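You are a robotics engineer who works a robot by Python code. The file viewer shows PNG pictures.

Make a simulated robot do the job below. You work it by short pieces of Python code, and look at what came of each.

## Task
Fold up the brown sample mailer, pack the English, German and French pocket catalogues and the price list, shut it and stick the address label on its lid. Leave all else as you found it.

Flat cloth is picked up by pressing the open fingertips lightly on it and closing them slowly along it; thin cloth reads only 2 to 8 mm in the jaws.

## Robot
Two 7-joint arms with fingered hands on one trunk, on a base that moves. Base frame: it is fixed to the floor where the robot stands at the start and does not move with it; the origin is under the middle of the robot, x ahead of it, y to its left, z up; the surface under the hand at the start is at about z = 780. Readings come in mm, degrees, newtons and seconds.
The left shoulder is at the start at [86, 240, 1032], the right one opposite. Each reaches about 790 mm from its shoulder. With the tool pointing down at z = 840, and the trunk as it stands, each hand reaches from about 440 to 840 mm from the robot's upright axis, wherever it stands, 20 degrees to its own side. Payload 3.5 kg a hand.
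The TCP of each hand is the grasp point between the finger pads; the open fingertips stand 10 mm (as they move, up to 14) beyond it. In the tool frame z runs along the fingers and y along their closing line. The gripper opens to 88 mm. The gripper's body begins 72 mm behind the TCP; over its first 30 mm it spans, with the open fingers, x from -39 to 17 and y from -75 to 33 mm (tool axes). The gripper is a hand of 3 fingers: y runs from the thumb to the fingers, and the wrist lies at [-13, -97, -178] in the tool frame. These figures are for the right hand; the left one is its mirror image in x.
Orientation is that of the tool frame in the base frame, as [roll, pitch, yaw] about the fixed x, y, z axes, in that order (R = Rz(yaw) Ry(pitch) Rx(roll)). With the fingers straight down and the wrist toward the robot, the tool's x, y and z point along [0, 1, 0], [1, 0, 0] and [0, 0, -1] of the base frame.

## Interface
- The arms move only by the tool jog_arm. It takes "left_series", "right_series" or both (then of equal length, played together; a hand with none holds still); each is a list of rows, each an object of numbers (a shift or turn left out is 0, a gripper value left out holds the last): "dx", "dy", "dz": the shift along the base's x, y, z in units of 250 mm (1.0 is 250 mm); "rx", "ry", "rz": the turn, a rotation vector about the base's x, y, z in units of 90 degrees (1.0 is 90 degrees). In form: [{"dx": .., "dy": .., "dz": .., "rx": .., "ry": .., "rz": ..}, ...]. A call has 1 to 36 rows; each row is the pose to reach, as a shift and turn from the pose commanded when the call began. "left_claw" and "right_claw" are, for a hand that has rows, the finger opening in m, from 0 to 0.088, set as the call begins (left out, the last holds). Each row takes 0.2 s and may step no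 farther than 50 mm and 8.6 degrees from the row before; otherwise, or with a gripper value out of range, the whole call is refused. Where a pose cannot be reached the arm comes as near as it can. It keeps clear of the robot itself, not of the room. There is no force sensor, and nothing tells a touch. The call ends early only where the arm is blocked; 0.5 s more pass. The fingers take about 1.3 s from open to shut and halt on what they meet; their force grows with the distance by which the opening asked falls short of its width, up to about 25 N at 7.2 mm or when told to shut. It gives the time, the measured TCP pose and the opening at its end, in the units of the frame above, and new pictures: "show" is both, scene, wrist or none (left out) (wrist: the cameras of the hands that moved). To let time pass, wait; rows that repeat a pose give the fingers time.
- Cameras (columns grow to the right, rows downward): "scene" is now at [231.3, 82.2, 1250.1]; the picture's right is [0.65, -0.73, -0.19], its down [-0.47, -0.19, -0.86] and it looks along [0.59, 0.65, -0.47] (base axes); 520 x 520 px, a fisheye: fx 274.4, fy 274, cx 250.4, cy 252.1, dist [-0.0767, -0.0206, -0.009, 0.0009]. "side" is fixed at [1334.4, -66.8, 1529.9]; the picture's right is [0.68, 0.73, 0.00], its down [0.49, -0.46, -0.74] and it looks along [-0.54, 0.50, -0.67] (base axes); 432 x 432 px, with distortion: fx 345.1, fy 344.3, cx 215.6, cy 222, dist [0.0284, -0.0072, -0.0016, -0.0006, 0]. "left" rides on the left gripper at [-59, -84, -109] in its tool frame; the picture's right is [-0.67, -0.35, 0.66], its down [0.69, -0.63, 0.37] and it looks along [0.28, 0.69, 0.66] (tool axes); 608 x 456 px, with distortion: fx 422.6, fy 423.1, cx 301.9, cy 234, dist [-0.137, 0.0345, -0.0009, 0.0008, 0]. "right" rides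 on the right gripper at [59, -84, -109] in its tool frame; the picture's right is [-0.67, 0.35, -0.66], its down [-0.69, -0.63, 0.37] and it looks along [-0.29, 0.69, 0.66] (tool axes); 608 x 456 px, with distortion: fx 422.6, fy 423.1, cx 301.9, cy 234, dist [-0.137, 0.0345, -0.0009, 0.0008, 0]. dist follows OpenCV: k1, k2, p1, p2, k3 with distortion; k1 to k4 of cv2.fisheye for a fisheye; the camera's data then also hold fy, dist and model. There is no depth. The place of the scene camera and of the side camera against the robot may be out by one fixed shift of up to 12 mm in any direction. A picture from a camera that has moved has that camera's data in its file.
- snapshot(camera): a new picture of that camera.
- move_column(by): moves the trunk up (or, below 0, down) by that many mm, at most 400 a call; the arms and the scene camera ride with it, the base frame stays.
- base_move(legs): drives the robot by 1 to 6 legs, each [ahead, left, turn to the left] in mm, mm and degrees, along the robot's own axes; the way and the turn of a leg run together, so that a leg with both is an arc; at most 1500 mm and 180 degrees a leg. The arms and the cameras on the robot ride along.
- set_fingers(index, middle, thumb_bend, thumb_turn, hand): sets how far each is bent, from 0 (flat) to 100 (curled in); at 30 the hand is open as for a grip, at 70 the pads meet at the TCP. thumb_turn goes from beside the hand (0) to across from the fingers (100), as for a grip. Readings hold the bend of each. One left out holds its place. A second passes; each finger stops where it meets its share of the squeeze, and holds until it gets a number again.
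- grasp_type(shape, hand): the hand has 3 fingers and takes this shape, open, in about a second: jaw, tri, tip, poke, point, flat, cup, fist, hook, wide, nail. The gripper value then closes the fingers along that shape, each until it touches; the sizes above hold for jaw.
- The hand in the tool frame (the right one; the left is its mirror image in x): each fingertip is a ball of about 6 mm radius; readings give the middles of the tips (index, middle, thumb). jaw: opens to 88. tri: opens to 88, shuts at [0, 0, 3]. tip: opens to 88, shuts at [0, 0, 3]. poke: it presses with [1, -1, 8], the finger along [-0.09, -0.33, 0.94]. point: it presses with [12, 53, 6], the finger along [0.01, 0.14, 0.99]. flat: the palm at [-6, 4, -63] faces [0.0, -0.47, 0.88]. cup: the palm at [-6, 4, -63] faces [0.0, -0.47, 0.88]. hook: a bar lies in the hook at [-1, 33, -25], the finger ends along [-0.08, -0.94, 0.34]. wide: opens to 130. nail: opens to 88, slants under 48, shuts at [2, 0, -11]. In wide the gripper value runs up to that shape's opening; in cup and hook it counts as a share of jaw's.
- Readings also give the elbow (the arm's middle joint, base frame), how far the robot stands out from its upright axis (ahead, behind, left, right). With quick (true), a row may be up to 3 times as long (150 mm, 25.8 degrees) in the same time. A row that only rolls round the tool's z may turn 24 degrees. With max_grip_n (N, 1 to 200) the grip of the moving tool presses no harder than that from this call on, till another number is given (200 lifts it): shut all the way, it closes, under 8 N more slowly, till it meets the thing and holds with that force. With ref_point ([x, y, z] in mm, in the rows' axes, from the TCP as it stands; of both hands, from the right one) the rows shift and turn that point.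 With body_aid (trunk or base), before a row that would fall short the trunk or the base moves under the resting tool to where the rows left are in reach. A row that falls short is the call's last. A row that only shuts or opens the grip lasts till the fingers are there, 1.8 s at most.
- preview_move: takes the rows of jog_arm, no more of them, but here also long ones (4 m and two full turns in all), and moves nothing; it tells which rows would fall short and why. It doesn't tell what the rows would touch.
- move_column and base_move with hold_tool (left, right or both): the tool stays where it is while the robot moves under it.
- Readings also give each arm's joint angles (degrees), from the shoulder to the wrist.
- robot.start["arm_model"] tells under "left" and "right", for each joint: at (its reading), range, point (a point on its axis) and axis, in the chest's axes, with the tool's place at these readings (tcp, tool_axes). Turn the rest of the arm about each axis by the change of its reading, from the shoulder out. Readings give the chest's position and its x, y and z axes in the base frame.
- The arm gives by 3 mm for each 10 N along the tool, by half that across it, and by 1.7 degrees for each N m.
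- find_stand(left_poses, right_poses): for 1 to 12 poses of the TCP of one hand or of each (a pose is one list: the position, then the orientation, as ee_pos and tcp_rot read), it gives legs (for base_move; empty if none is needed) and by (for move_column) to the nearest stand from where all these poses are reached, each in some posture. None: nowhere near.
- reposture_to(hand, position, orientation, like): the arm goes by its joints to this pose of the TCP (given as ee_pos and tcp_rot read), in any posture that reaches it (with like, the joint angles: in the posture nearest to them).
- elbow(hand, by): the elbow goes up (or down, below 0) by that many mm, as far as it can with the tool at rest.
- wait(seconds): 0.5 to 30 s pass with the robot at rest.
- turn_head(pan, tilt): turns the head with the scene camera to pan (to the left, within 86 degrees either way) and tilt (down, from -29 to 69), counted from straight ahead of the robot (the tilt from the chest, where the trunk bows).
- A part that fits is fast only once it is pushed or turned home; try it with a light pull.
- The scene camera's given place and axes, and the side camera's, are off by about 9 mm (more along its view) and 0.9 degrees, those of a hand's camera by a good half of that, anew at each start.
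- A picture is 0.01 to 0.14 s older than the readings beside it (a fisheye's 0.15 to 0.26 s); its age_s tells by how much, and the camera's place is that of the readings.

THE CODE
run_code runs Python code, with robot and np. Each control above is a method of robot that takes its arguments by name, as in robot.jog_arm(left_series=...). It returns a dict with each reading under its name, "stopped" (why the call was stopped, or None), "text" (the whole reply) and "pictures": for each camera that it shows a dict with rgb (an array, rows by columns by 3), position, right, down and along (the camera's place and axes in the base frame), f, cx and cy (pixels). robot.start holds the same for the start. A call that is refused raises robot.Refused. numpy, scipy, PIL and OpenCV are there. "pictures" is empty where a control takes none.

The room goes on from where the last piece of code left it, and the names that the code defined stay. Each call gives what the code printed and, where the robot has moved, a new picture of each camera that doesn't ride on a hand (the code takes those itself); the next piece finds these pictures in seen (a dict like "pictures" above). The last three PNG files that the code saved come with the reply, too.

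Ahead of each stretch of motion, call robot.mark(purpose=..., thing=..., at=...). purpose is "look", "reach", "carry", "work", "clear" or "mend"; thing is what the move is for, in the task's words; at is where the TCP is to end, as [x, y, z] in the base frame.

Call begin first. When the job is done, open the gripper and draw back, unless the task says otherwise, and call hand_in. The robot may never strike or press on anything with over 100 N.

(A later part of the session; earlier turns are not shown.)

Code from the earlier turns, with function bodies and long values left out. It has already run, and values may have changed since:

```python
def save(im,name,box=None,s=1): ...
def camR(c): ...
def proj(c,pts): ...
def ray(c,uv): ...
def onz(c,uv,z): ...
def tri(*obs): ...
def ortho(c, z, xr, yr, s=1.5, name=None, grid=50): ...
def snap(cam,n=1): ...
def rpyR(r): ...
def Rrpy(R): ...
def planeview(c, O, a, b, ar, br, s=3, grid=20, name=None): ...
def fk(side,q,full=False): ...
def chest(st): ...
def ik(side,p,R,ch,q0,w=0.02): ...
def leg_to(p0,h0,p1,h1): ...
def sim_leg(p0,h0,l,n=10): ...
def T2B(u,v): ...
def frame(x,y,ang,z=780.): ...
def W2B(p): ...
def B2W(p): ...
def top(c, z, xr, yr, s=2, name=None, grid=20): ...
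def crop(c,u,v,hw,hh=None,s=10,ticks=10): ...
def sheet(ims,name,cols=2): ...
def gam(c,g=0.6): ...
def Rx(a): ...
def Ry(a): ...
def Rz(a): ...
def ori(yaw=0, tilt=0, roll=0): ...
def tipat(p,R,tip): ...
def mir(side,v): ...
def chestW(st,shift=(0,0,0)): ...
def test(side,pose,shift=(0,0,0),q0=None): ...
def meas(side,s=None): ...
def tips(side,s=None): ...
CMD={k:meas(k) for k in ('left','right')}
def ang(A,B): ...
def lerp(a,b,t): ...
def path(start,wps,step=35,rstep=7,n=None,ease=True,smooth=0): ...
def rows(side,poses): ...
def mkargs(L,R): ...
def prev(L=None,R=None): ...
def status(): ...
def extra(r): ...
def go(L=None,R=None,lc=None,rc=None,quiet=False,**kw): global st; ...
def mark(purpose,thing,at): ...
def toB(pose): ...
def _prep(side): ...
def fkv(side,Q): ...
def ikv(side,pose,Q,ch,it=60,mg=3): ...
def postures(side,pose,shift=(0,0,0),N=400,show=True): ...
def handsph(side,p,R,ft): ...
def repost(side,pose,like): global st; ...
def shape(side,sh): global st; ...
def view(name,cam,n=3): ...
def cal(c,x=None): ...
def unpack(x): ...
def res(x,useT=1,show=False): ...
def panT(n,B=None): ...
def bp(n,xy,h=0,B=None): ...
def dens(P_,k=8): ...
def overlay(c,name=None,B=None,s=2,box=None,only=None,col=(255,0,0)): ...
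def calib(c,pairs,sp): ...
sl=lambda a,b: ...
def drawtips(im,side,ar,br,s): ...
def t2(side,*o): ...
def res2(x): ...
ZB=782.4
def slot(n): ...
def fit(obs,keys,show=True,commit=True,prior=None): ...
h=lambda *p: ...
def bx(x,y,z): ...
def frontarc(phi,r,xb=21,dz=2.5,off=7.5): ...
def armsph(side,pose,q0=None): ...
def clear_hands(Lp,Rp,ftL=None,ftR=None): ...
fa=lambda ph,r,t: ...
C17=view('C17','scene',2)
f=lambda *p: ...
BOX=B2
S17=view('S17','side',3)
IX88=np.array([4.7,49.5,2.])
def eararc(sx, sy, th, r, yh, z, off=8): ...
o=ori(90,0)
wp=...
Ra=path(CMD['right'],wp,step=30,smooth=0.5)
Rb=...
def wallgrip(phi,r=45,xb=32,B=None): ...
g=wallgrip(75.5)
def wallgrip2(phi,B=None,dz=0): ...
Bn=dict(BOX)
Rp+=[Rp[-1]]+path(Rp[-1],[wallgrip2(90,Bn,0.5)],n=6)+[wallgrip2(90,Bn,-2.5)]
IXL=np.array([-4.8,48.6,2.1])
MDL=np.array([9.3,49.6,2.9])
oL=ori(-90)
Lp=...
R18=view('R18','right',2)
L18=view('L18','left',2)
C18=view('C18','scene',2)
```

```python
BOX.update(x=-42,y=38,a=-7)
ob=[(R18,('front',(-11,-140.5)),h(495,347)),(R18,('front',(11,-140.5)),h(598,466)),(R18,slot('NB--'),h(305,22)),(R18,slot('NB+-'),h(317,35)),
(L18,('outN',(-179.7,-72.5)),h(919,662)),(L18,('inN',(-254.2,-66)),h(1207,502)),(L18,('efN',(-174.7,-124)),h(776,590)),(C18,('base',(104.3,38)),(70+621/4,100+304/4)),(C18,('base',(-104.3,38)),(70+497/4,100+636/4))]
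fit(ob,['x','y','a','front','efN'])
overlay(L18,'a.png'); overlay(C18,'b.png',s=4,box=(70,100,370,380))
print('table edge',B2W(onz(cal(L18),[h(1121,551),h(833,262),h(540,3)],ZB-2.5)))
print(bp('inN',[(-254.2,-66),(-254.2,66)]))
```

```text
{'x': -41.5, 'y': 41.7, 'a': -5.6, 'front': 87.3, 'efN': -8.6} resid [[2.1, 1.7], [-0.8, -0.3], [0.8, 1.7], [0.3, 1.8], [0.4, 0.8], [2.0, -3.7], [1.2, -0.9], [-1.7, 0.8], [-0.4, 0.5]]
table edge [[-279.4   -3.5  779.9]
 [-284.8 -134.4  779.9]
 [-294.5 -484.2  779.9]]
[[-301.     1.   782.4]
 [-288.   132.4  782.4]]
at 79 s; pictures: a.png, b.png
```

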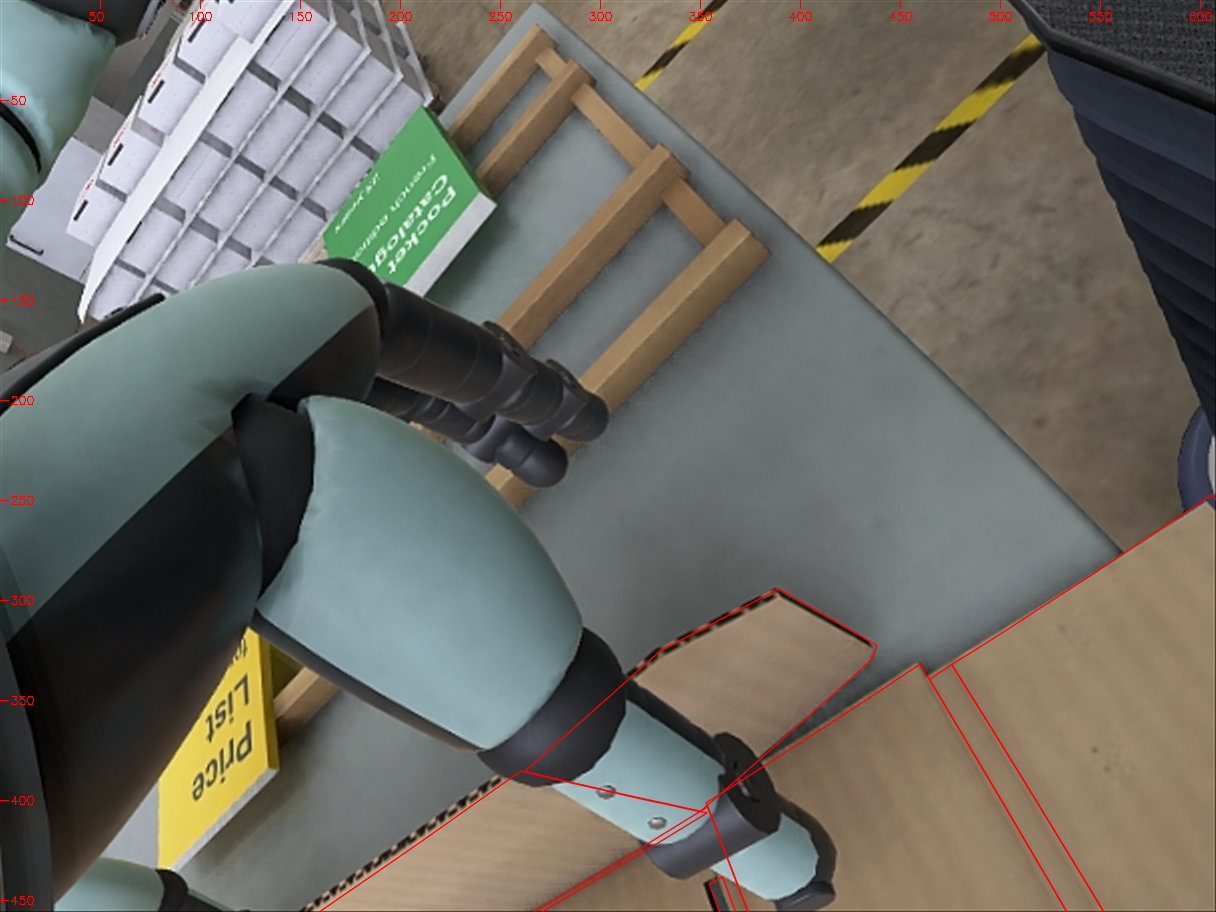

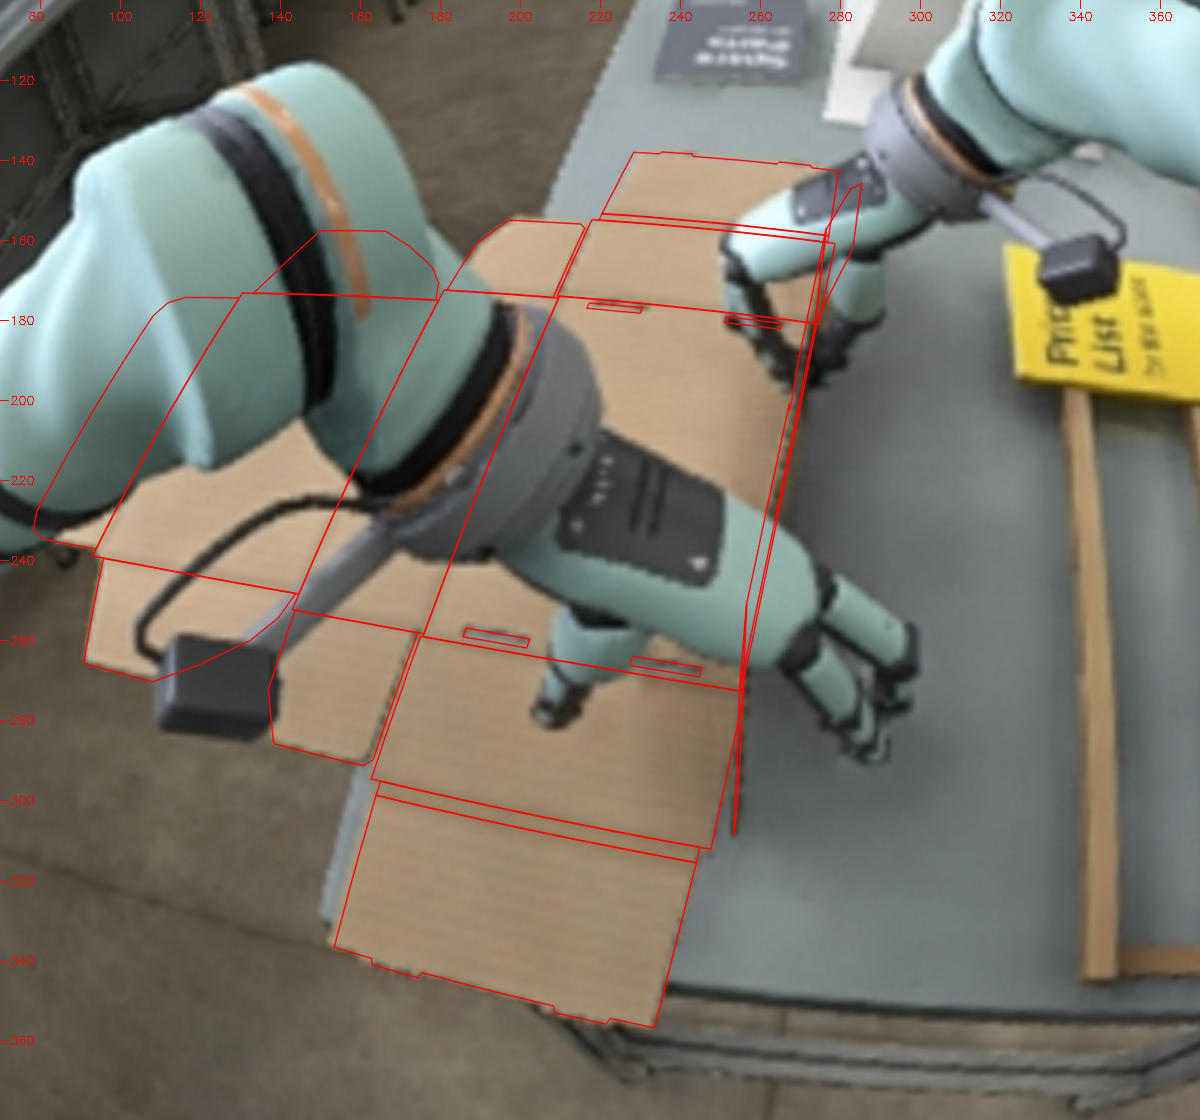

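```python
p,R=CMD['right']
tgt=(p+[-4,0,3],Rz(7.5)@R)
mark('carry','brown sample mailer',tgt[0])
go(R=path(CMD['right'],[(p+[0,0,3],Rz(2)@R),tgt],n=4),quiet=True)
BOX.update(x=-51,y=34,a=0)
Rpin=(bx(30,2,3.8),ori(85))
Rp=path(CMD['right'],[(tgt[0]+[0,-5,22],tgt[1],10),(tgt[0]+[0,0,48],ori(92),22),(bx(30,-8,86),ori(88),30),(bx(30,2,55),ori(85),30),(bx(30,2,14),ori(85),22),Rpin+(6,)],smooth=0.4)
Rp=[CMD['right']]+Rp
print(clear_hands([CMD['left']],Rp,ftR=[[4.6,49.8,1.8],[-9.5,49.5,2.9],[0,-50,1]])); prev(R=Rp)
mark('reach','base of the mailer',Rpin[0])
go(R=Rp,rc=88)
R19=view('R19','right',2); L19=view('L19','left',2); C19=view('C19','scene',2)
BOX['front']=76
overlay(R19,'a.png'); overlay(L19,'b.png'); overlay(C19,'c.png',s=4,box=(70,100,370,380));
```

```text
>> right joints allow a turn about the tool's z of: [160.0, -50.0]
[117. 118. 120. 122. 116. 102.  84.  69.  64.  68.  71.  72.  72.]
every row is in reach
right fingertips at the last pose, as now bent (base frame): [[826.0, 718.0, 783.0], [827.0, 705.0, 783.0], [817.0, 713.0, 784.0]]
  >> right joints allow a turn about the tool's z of: [140.0, -40.0]
left tcp [-214.2  -19.3  870.3] off [-1.5 -1.1  1.8] ang 0.4 w 86.4 q [ 68.  47. -38. 130. 112. -95.  26.] elbow [-252.  335.  929.]
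    tips [[-219.5, -67.9, 867.5], [-204.7, -69.3, 867.3], [-215.0, 32.3, 869.8]] tool [[-5.4, 48.6, 2.9], [9.3, 50.0, 3.0], [-0.6, -51.6, 0.4]] [31.0, 30.0, 29.0, 97.0]
right tcp [-20.5  35.3 790.4] off [ 0.5 -0.7  4.2] ang 1.0 w 81.3 q [ 94.  28. -73.  71. 115. -59. -12.] elbow [-173. -305.  997.]
    tips [[-21.1, 84.1, 789.3], [-6.2, 83.7, 788.9], [-25.1, -15.1, 788.2]] tool [[5.0, 48.5, 1.9], [-9.9, 49.4, 2.4], [0.1, -50.7, 1.3]] [30.0, 30.0, 35.0, 97.0]
at 89 s; pictures: scene, side, a.png, b.png, c.png
```

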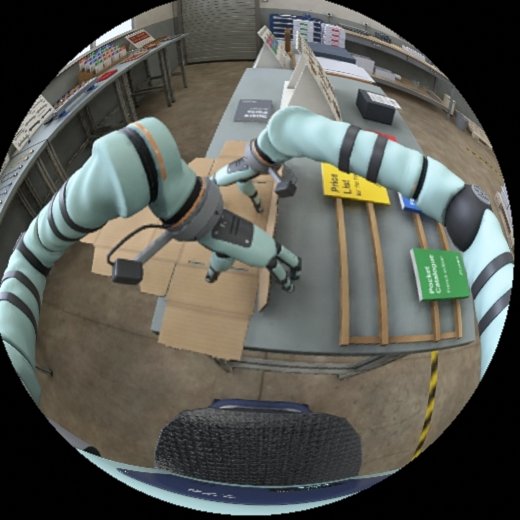

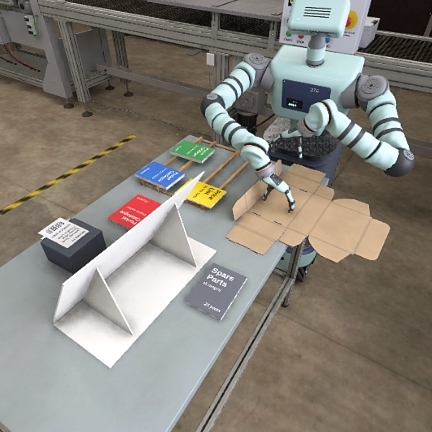

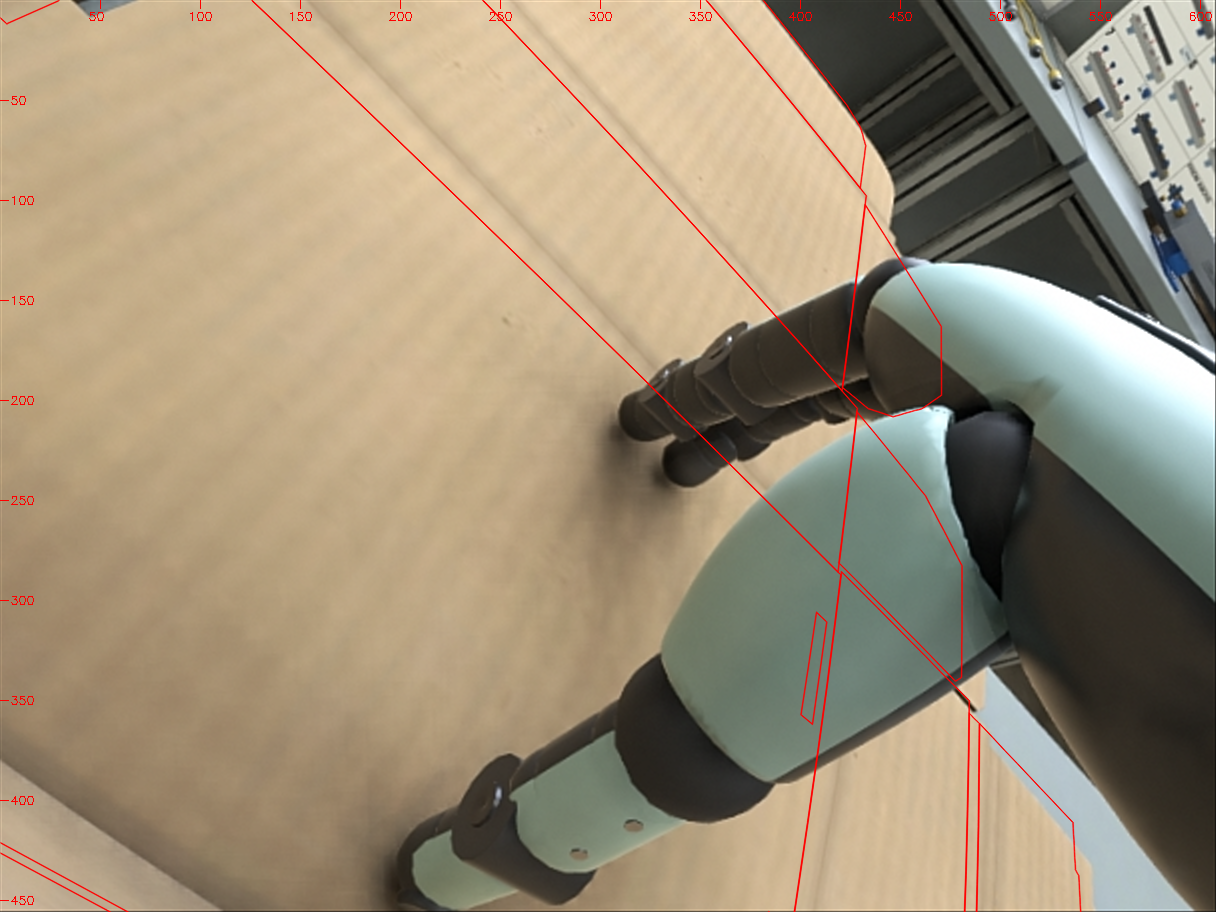

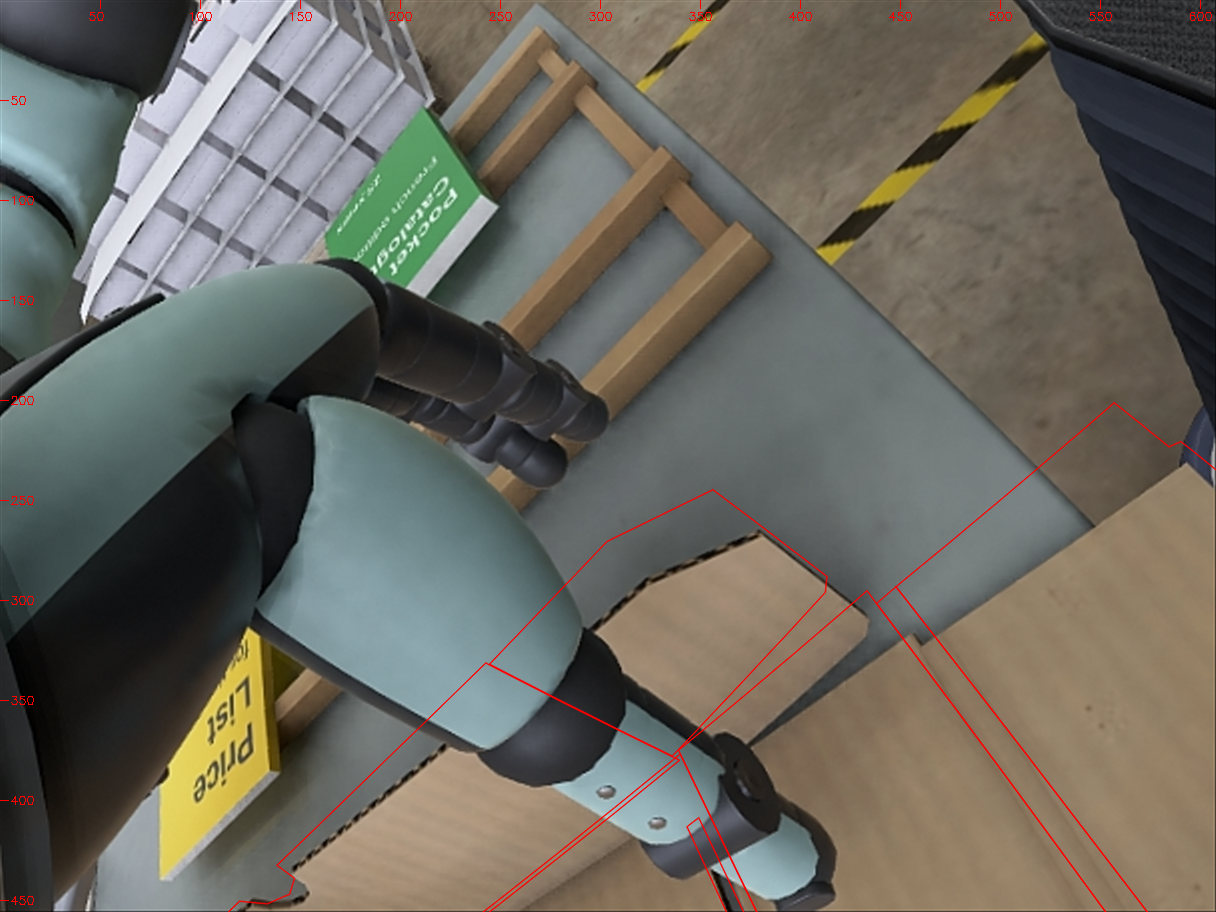

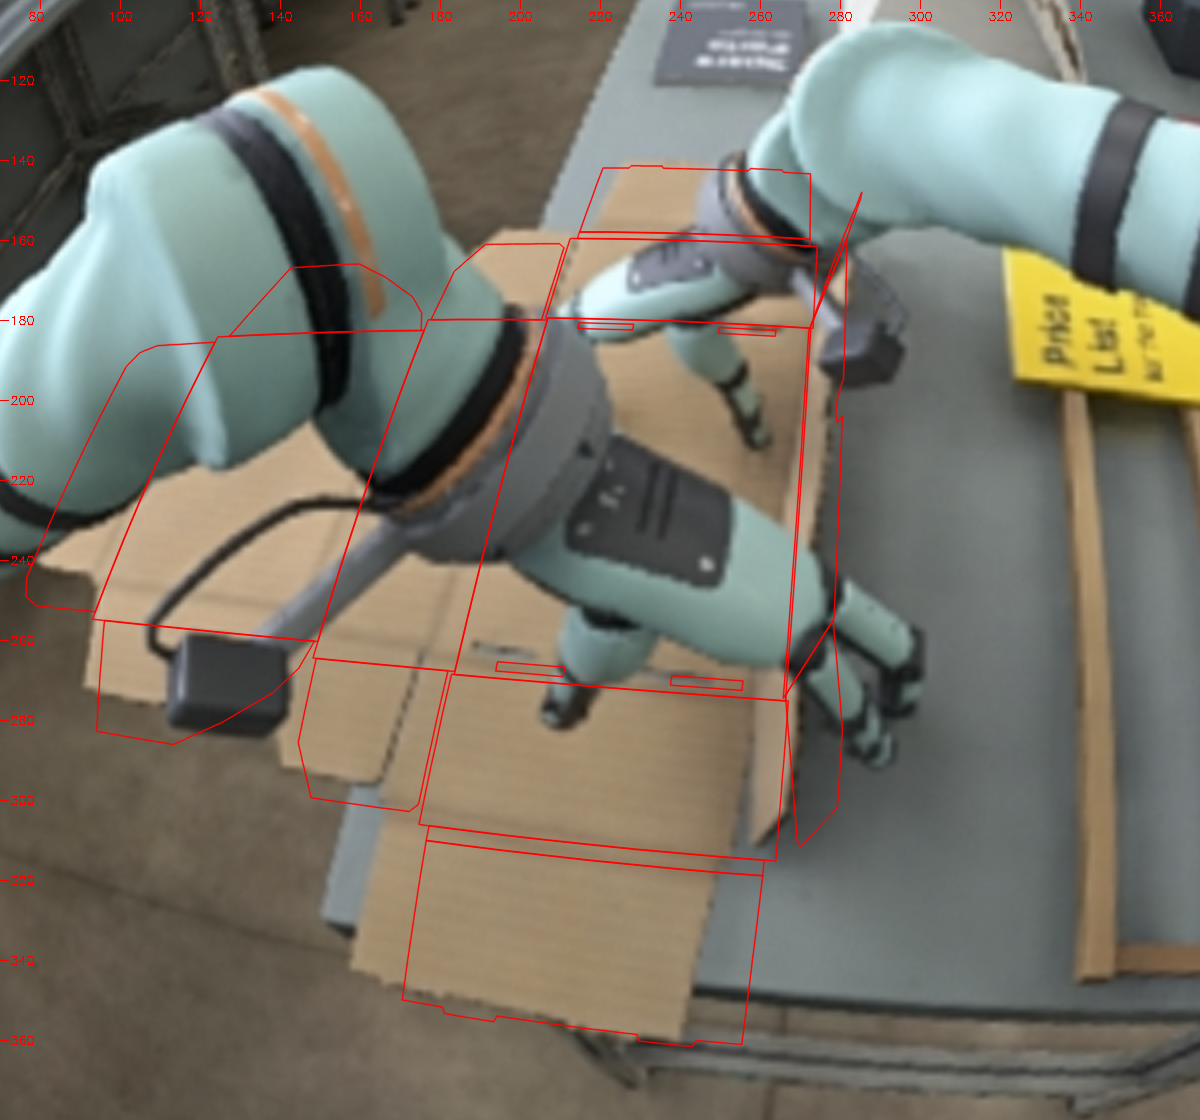

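```python
BOX.update(x=-47,y=41,a=-3.7)
ob=[(L19,('outN',(-179.7,-72.5)),h(910,633)),(L19,('inN',(-254.2,-66)),h(1186,463)),(L19,('efN',(-174.7,-124)),h(761,533)),(L19,('front',(-11,-140.5)),h(296,870)),(C19,('base',(-104.3,38)),(70+505/4,100+651/4)),(C19,('dN',(-160,252)),(70+84/4,100+686/4)),(C19,('inN',(-254.2,66)),(70+351/4,100+968/4))]
fit(ob,['x','y','a','front','efN'])
print(bp('inN',[(-254.2,-66),(-254.2,66)]))
oL=ori(-90+BOX['a'])
# middle finger does the pushing
Lp=path(CMD['left'],[tipat(bx(-155,-108,66),oL,MDL),tipat(bx(-155,-107,37),oL,MDL)+(16,)],step=22,ease=False)
Lp+=path(Lp[-1],[tipat(eararc(-1,-1,th,r,yh,36),oL,MDL) for th,r,yh in ((-10,47,81),(10,47,76),(30,47,73),(50,48,73),(70,49,73),(90,50,75),(110,52,80),(130,52,85),(145,52,88),(156,52,90))],step=13)
print(len(Lp),clear_hands(Lp,[meas('right')])); prev(Lp)
mark('work','near front ear of the mailer',Lp[-1][0])
go(Lp)
R20=view('R20','right',2); L20=view('L20','left',2); C20=view('C20','scene',2); S20=view('S20','side',2)
BOX.update(efN=150,front=68)
overlay(L20,'a.png'); overlay(S20,'b.png',s=6,box=(210,130,400,270)); overlay(C20,'c.png',s=4,box=(70,100,370,380));
```

```text
{'x': -48.0, 'y': 39.2, 'a': -3.8, 'front': 72.8, 'efN': -4.8} resid [[-0.2, 2.2], [2.1, -2.2], [-0.8, 0.4], [-5.0, -1.1], [-0.0, 1.1], [0.6, 1.2], [0.8, 0.8]]
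[[-306.1   -9.6  782.4]
 [-297.2  122.1  782.4]]
18 [75. 73. 71. 73. 78. 83. 87. 90. 92. 91. 88. 82. 74. 64. 54. 43. 32. 26.]
every row is in reach
left fingertips at the last pose, as now bent (base frame): [[743.0, 805.0, 821.0], [745.0, 791.0, 820.0], [841.0, 823.0, 822.0]]
  >> left joints allow a turn about the tool's z of: [70.0, -120.0]
left tcp [-123.3   32.   825. ] off [-1.4 -0.3  3.7] ang 0.2 w 86.5 q [ 62.  46. -34. 110. 118. -98.  -2.] elbow [-266.  343.  903.]
    tips [[-132.0, -16.2, 822.2], [-116.1, -17.4, 822.1], [-120.5, 83.5, 824.5]] tool [[-5.4, 48.6, 2.9], [10.5, 48.8, 2.9], [-0.6, -51.6, 0.4]] [30.0, 31.0, 29.0, 97.0]
right tcp [-22.5  37.6 790.9] off [-1.5  1.6  4.7] ang 1.2 w 82.8 q [ 94.  29. -72.  72. 115. -59. -12.] elbow [-177. -308.  994.]
    tips [[-23.2, 86.4, 790.0], [-9.3, 88.5, 789.3], [-27.0, -12.8, 788.5]] tool [[5.0, 48.5, 1.9], [-8.7, 51.8, 2.7], [0.1, -50.7, 1.3]] [30.0, 29.0, 34.0, 97.0]
at 93 s; pictures: scene, side, a.png, b.png, c.png
```

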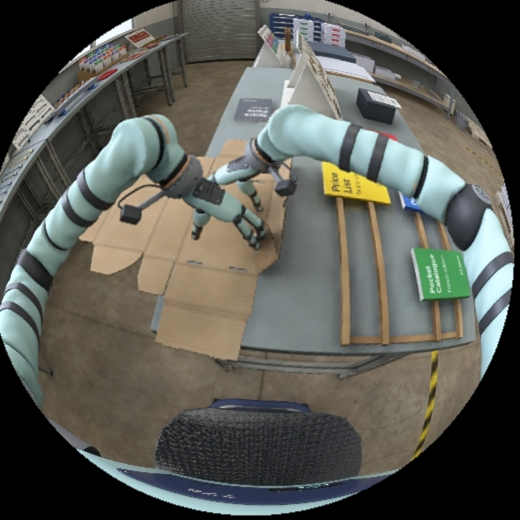

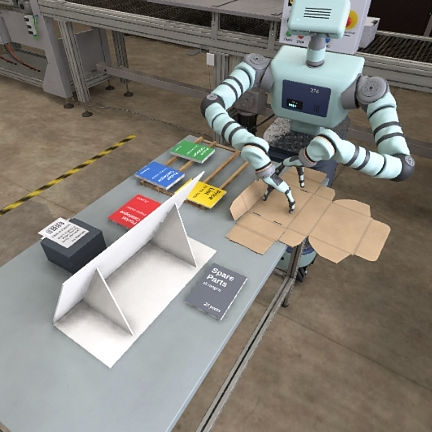

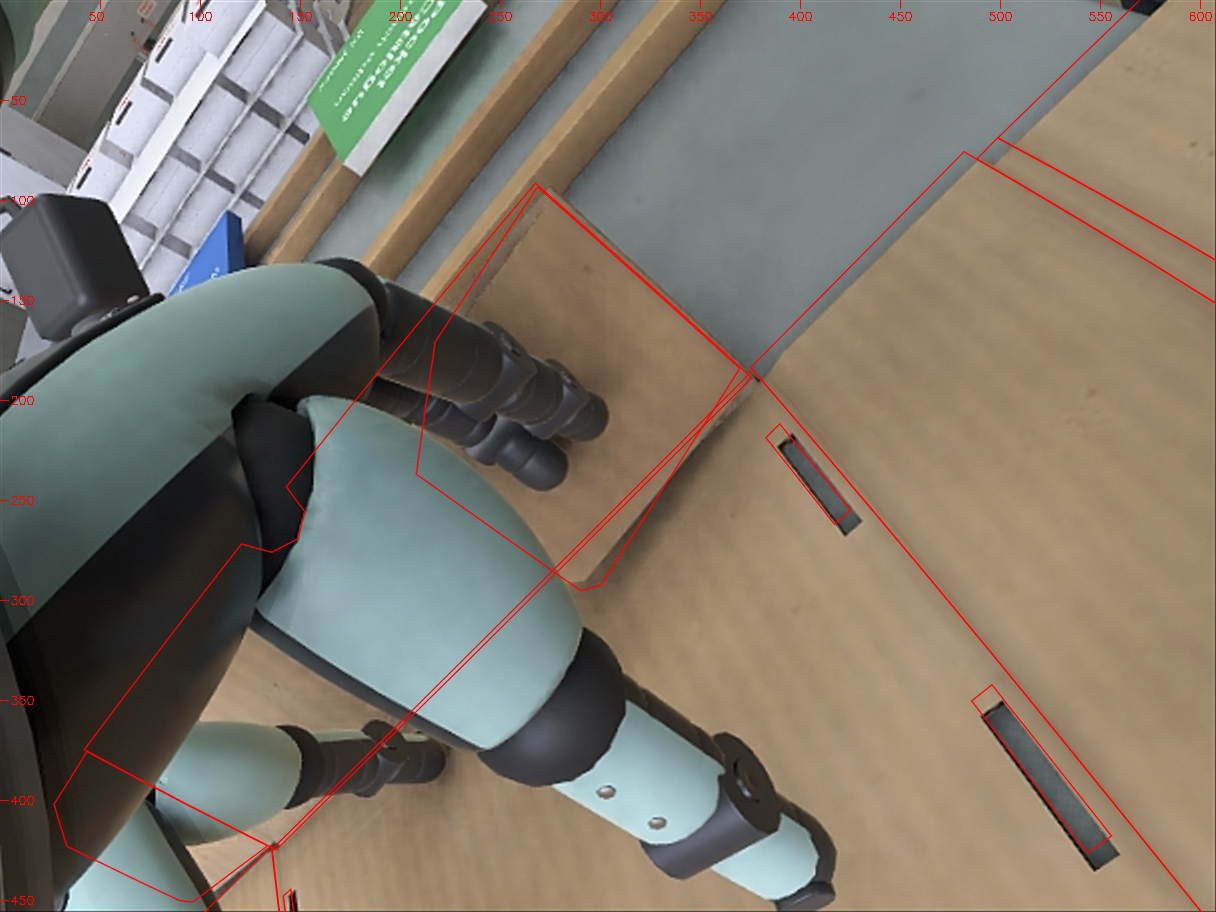

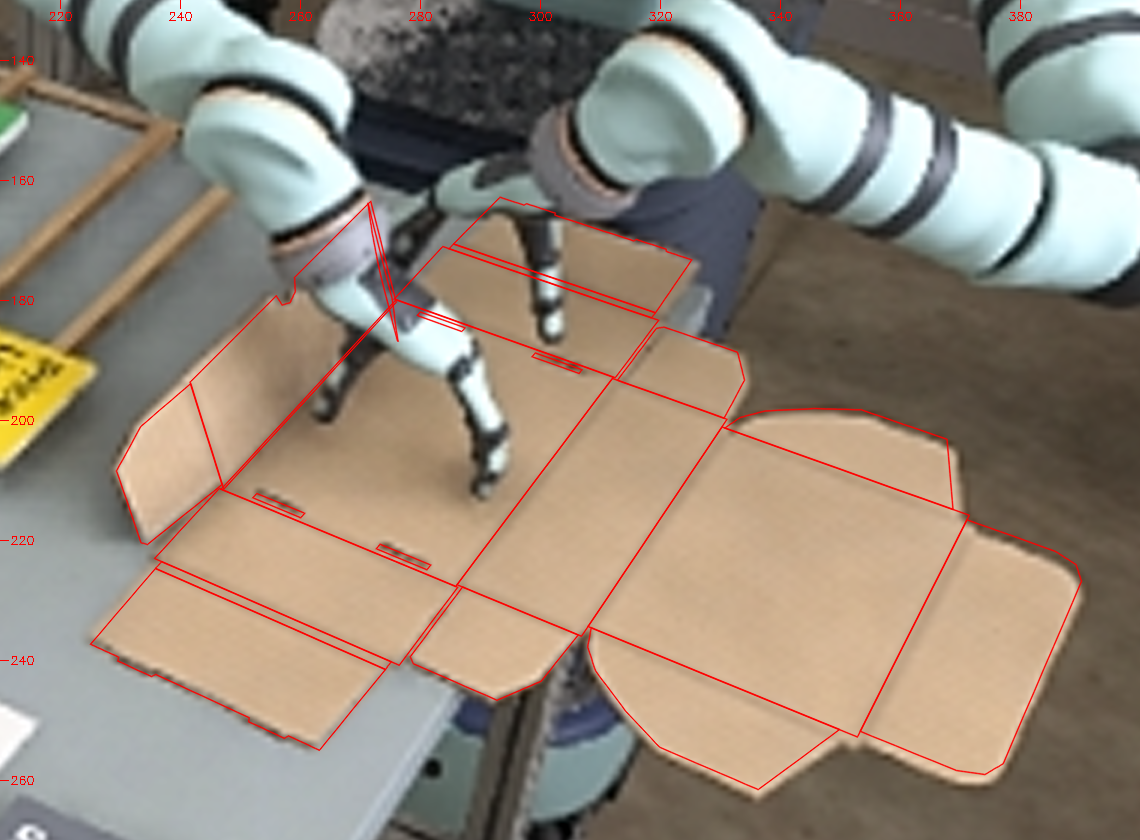

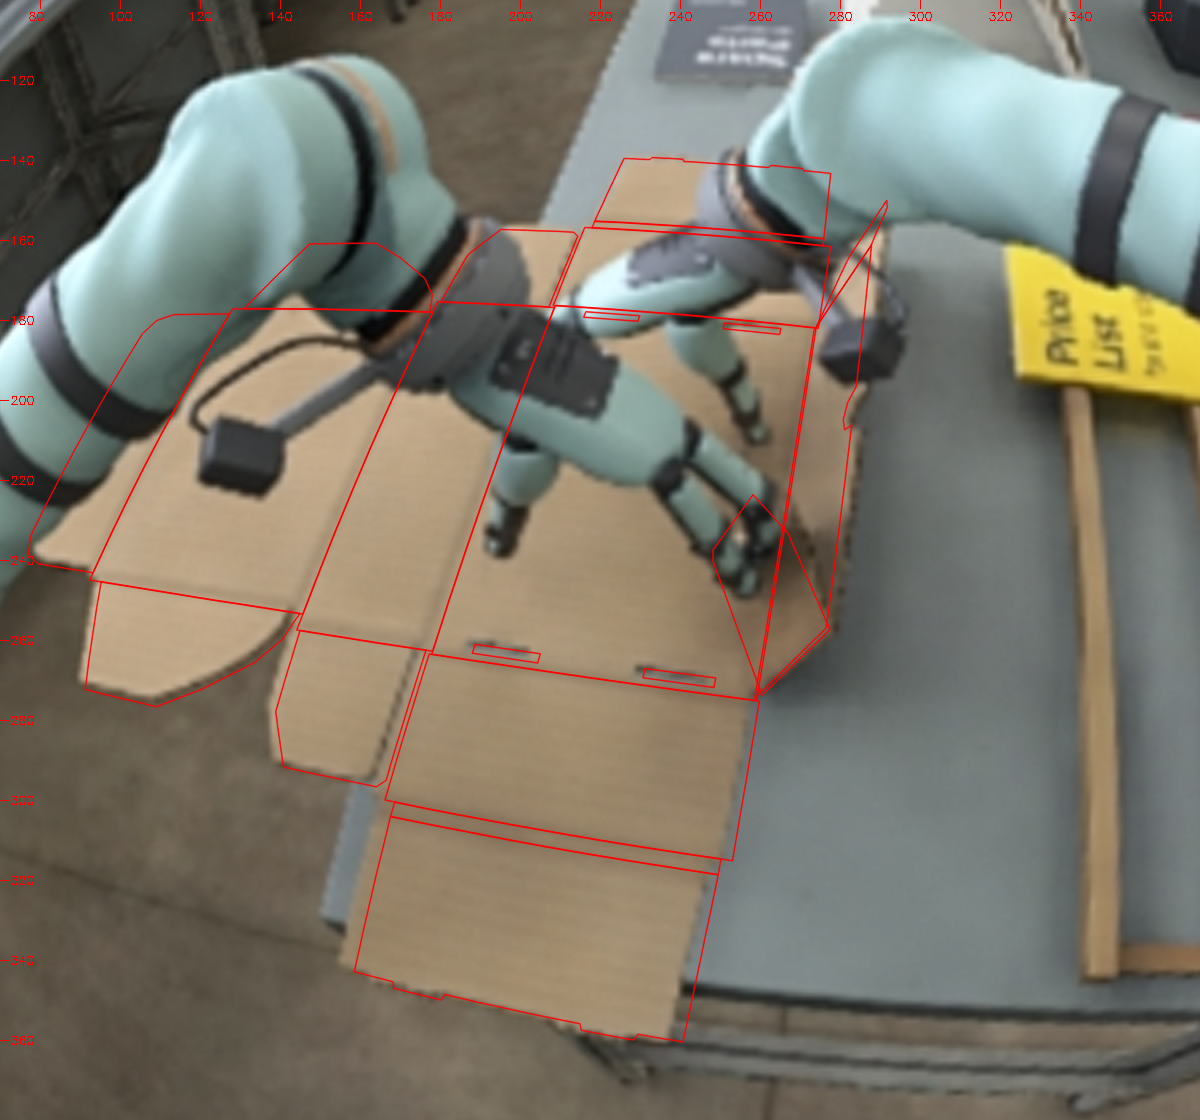

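```python
ob=[(L20,slot('NF+-'),h(778,444)),(L20,slot('NF-+'),h(861,521)),(L20,slot('NB+-'),h(981,713)),(L20,slot('NB-+'),h(1120,855)),(L20,('front',(-108.2,-140.5)),h(541,187)),(L20,('efN',(-171,-74.5)),h(585,582)),(C20,('inN',(-254.2,66)),(70+341/4,100+962/4)),(C20,('dN',(-160,252)),(70+80/4,100+680/4))]
fit(ob,['x','y','a','front','efN'])
r=robot.wait(seconds=8); st=r
TL60=np.array([0,-36.3,3.0]); oS=ori(-90+BOX['a'],32)
hov=tipat(bx(-243,88,30),oS,TL60)
Lp=path(CMD['left'],[(CMD['left'][0]+[-10,22,10],CMD['left'][1],16),(CMD['left'][0]+[-35,45,52],ori(-94,10),25),hov],step=30,smooth=0.5)
prev(Lp); print(armsph('left',hov)[2:],hov[0])
mark('reach','near side flap of the mailer',hov[0])
go(Lp,lc=60)
L21=view('L21','left',2); C21=view('C21','scene',2); S21=view('S21','side',2)
BOX.update(efN=80,front=73)
overlay(L21,'a.png'); overlay(S21,'b.png',s=6,box=(210,130,400,270)); overlay(C21,'c.png',s=4,box=(70,100,370,380));
```

```text
{'x': -47.5, 'y': 41.3, 'a': -4.4, 'front': 67.2, 'efN': 160.2} resid [[-2.2, 0.2], [-1.1, -1.0], [0.1, 1.8], [0.7, 0.4], [0.2, -0.7], [1.6, -1.3], [0.8, 1.0], [0.4, 0.7]]
every row is in reach
left fingertips at the last pose, as now bent (base frame): [[784.0, 988.0, 860.0], [785.0, 973.0, 859.0], [868.0, 1002.0, 808.0]]
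(array([  7. ,  55.2,   5.4, 133.7, 142.7, -83.9, -35.5]), np.float64(1.3472486760458592e-13)) [-285.3  118.7  834.2]
  >> left joints allow a turn about the tool's z of: [150.0, -30.0]
left tcp [-287.8  117.8  837.2] off [-2.6 -0.9  3. ] ang 0.3 w 59.6 q [  8.  52.   7. 135. 142. -87. -31.] elbow [-500.  420.  841.]
    tips [[-295.4, 87.3, 852.7], [-282.0, 84.9, 853.5], [-285.9, 148.2, 815.9]] tool [[-5.1, 34.5, 3.4], [8.5, 36.0, 3.5], [-0.5, -37.1, 1.8]] [43.0, 43.0, 44.0, 99.0]
right tcp [-21.8  37.5 792.8] off [-0.8  1.5  6.6] ang 1.0 w 80.1 q [ 94.  28. -73.  71. 115. -60. -12.] elbow [-175. -303.  997.]
    tips [[-22.4, 86.3, 791.7], [-7.7, 86.6, 790.7], [-26.3, -6.4, 789.9]] tool [[5.0, 48.5, 1.9], [-9.7, 50.1, 3.0], [0.6, -44.2, 2.1]] [30.0, 30.0, 37.0, 97.0]
at 106 s; pictures: scene, side, a.png, b.png, c.png
```

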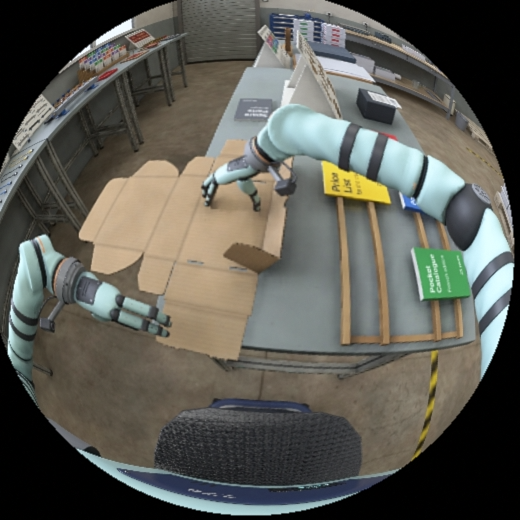

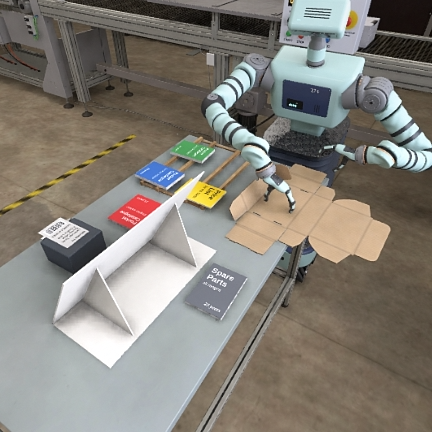

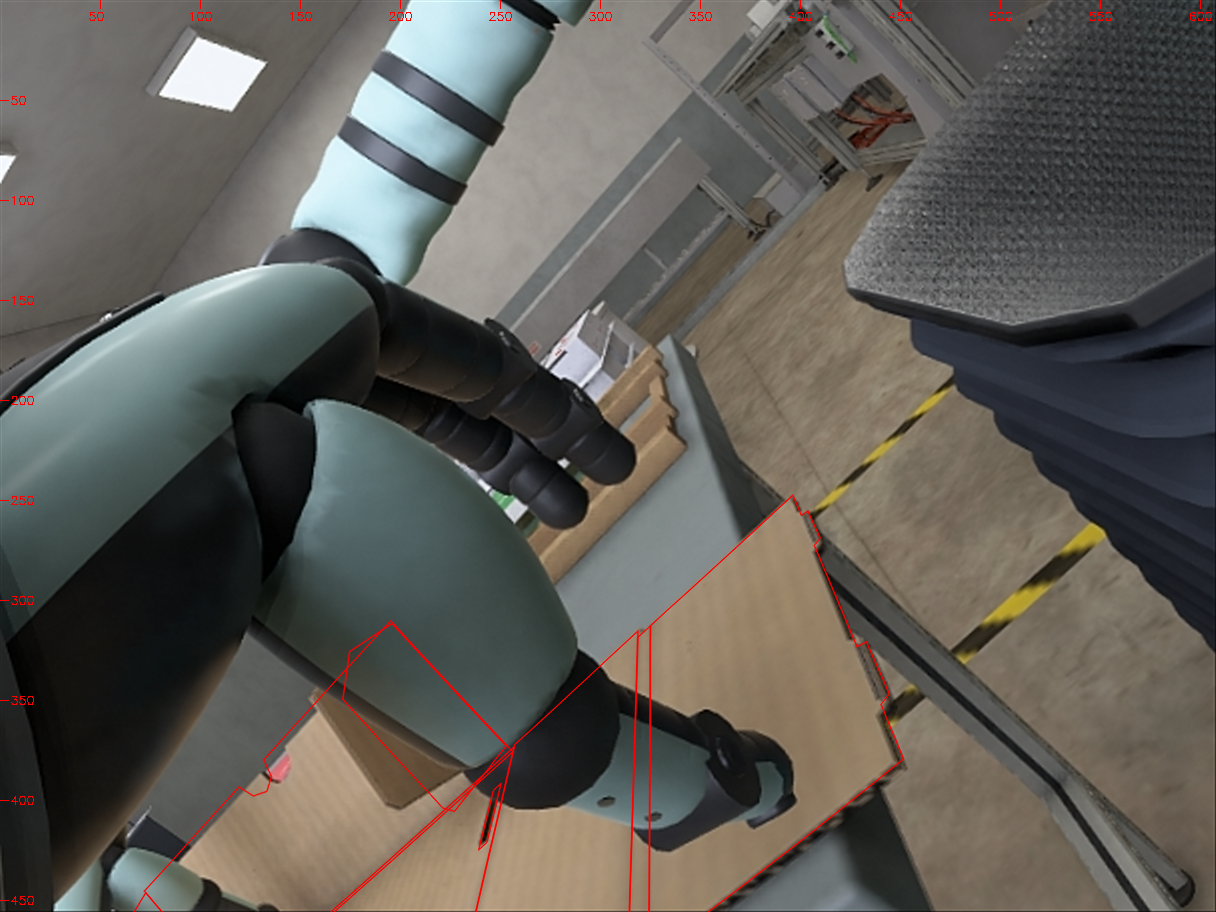

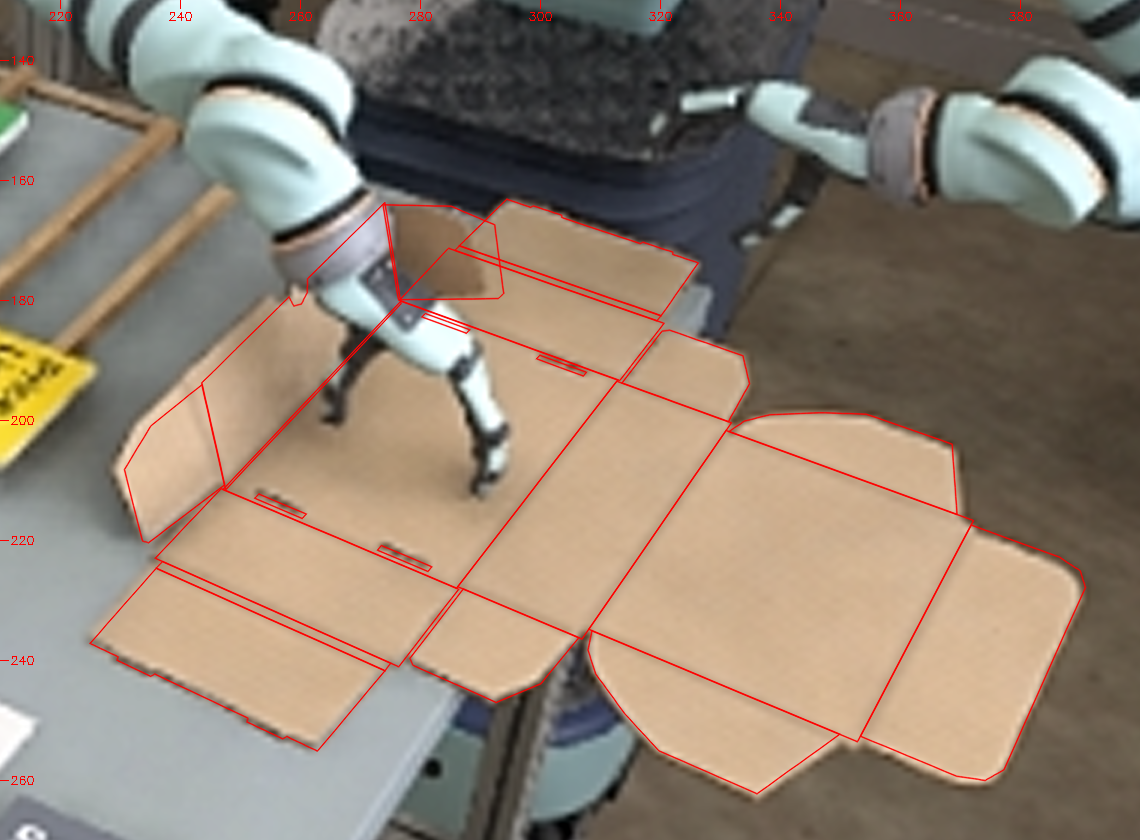

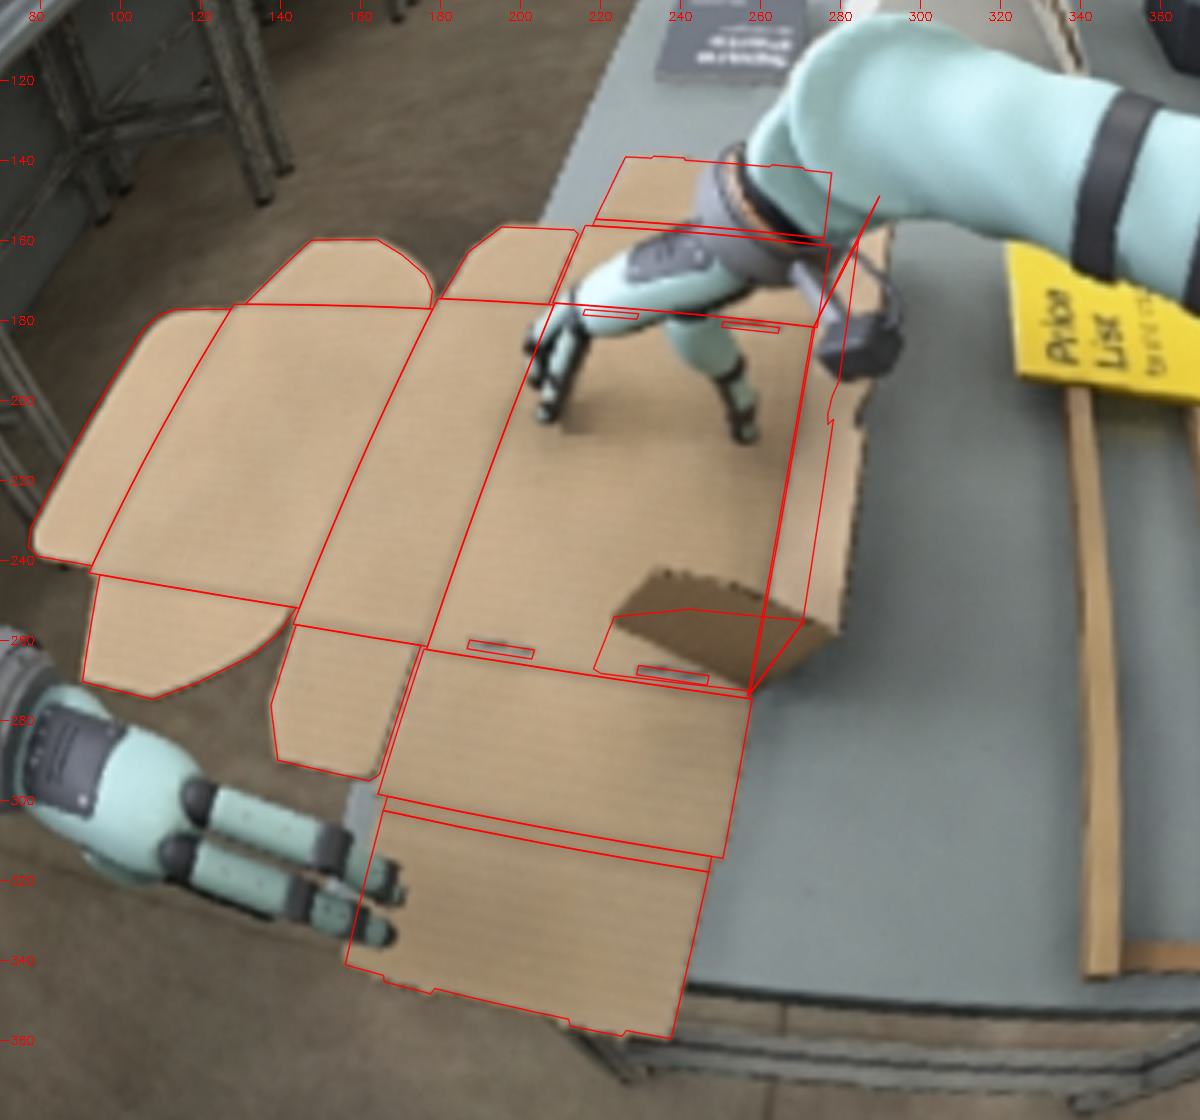

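```python
def c4(x,y,box=(70,100),s=4): return (box[0]+x/s,box[1]+y/s)
BOX.update(efN=100,front=65)
ob=[(C21,('front',(-108.2,-140.5)),c4(838,631)),(C21,('efN',(-174.7,-124)),c4(654,570)),(C21,('efN',(-174.7,-78)),c4(614,617)),(L21,('efN',(-173,-76)),h(391,807)),(L21,('efN',(-174.7,-124)),h(313,692)),(L21,('front',(-11,-140.5)),h(280,753)),(S21,('efF',(174.7,-124)),(210+114/6,130+466/6))]
fit(ob,['front','efN'])
a=crop(C21,255,240,45,s=6); b=crop(L21,180,380,60,s=4.5)
r=robot.wait(seconds=15); st=r
L22=view('L22','left',2); C22=view('C22','scene',2)
sheet([a,crop(C22,255,240,45,s=6),b,crop(L22,180,380,60,s=4.5)],'a.png'); status()
```

```text
{'front': 62.3, 'efN': 94.7} resid [[-0.8, 0.3], [1.0, 0.0], [-0.4, 0.6], [1.9, 0.6], [-2.0, -0.2], [1.3, -2.2], [-0.6, 1.0]]
left tcp [-287.4  117.8  838.5] off [-2.1 -0.9  4.3] ang 0.2 w 59.6 q [  8.  52.   7. 135. 142. -87. -31.] elbow [-497.  424.  841.]
    tips [[-295.0, 87.2, 853.9], [-281.5, 84.9, 854.7], [-285.5, 148.2, 817.3]] tool [[-5.1, 34.5, 3.4], [8.5, 36.0, 3.5], [-0.5, -37.1, 1.8]] [43.0, 43.0, 44.0, 99.0]
right tcp [-22.   36.7 792.6] off [-1.   0.7  6.4] ang 1.2 w 87.6 q [ 94.  29. -72.  72. 115. -59. -12.] elbow [-175. -308.  993.]
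    tips [[-22.8, 85.5, 791.7], [-8.0, 85.9, 790.7], [-26.3, -13.5, 790.3]] tool [[5.0, 48.5, 1.9], [-9.7, 50.1, 3.0], [-0.1, -50.5, 1.2]] [30.0, 30.0, 30.0, 97.0]
at 123 s; pictures: scene, side, a.png
```

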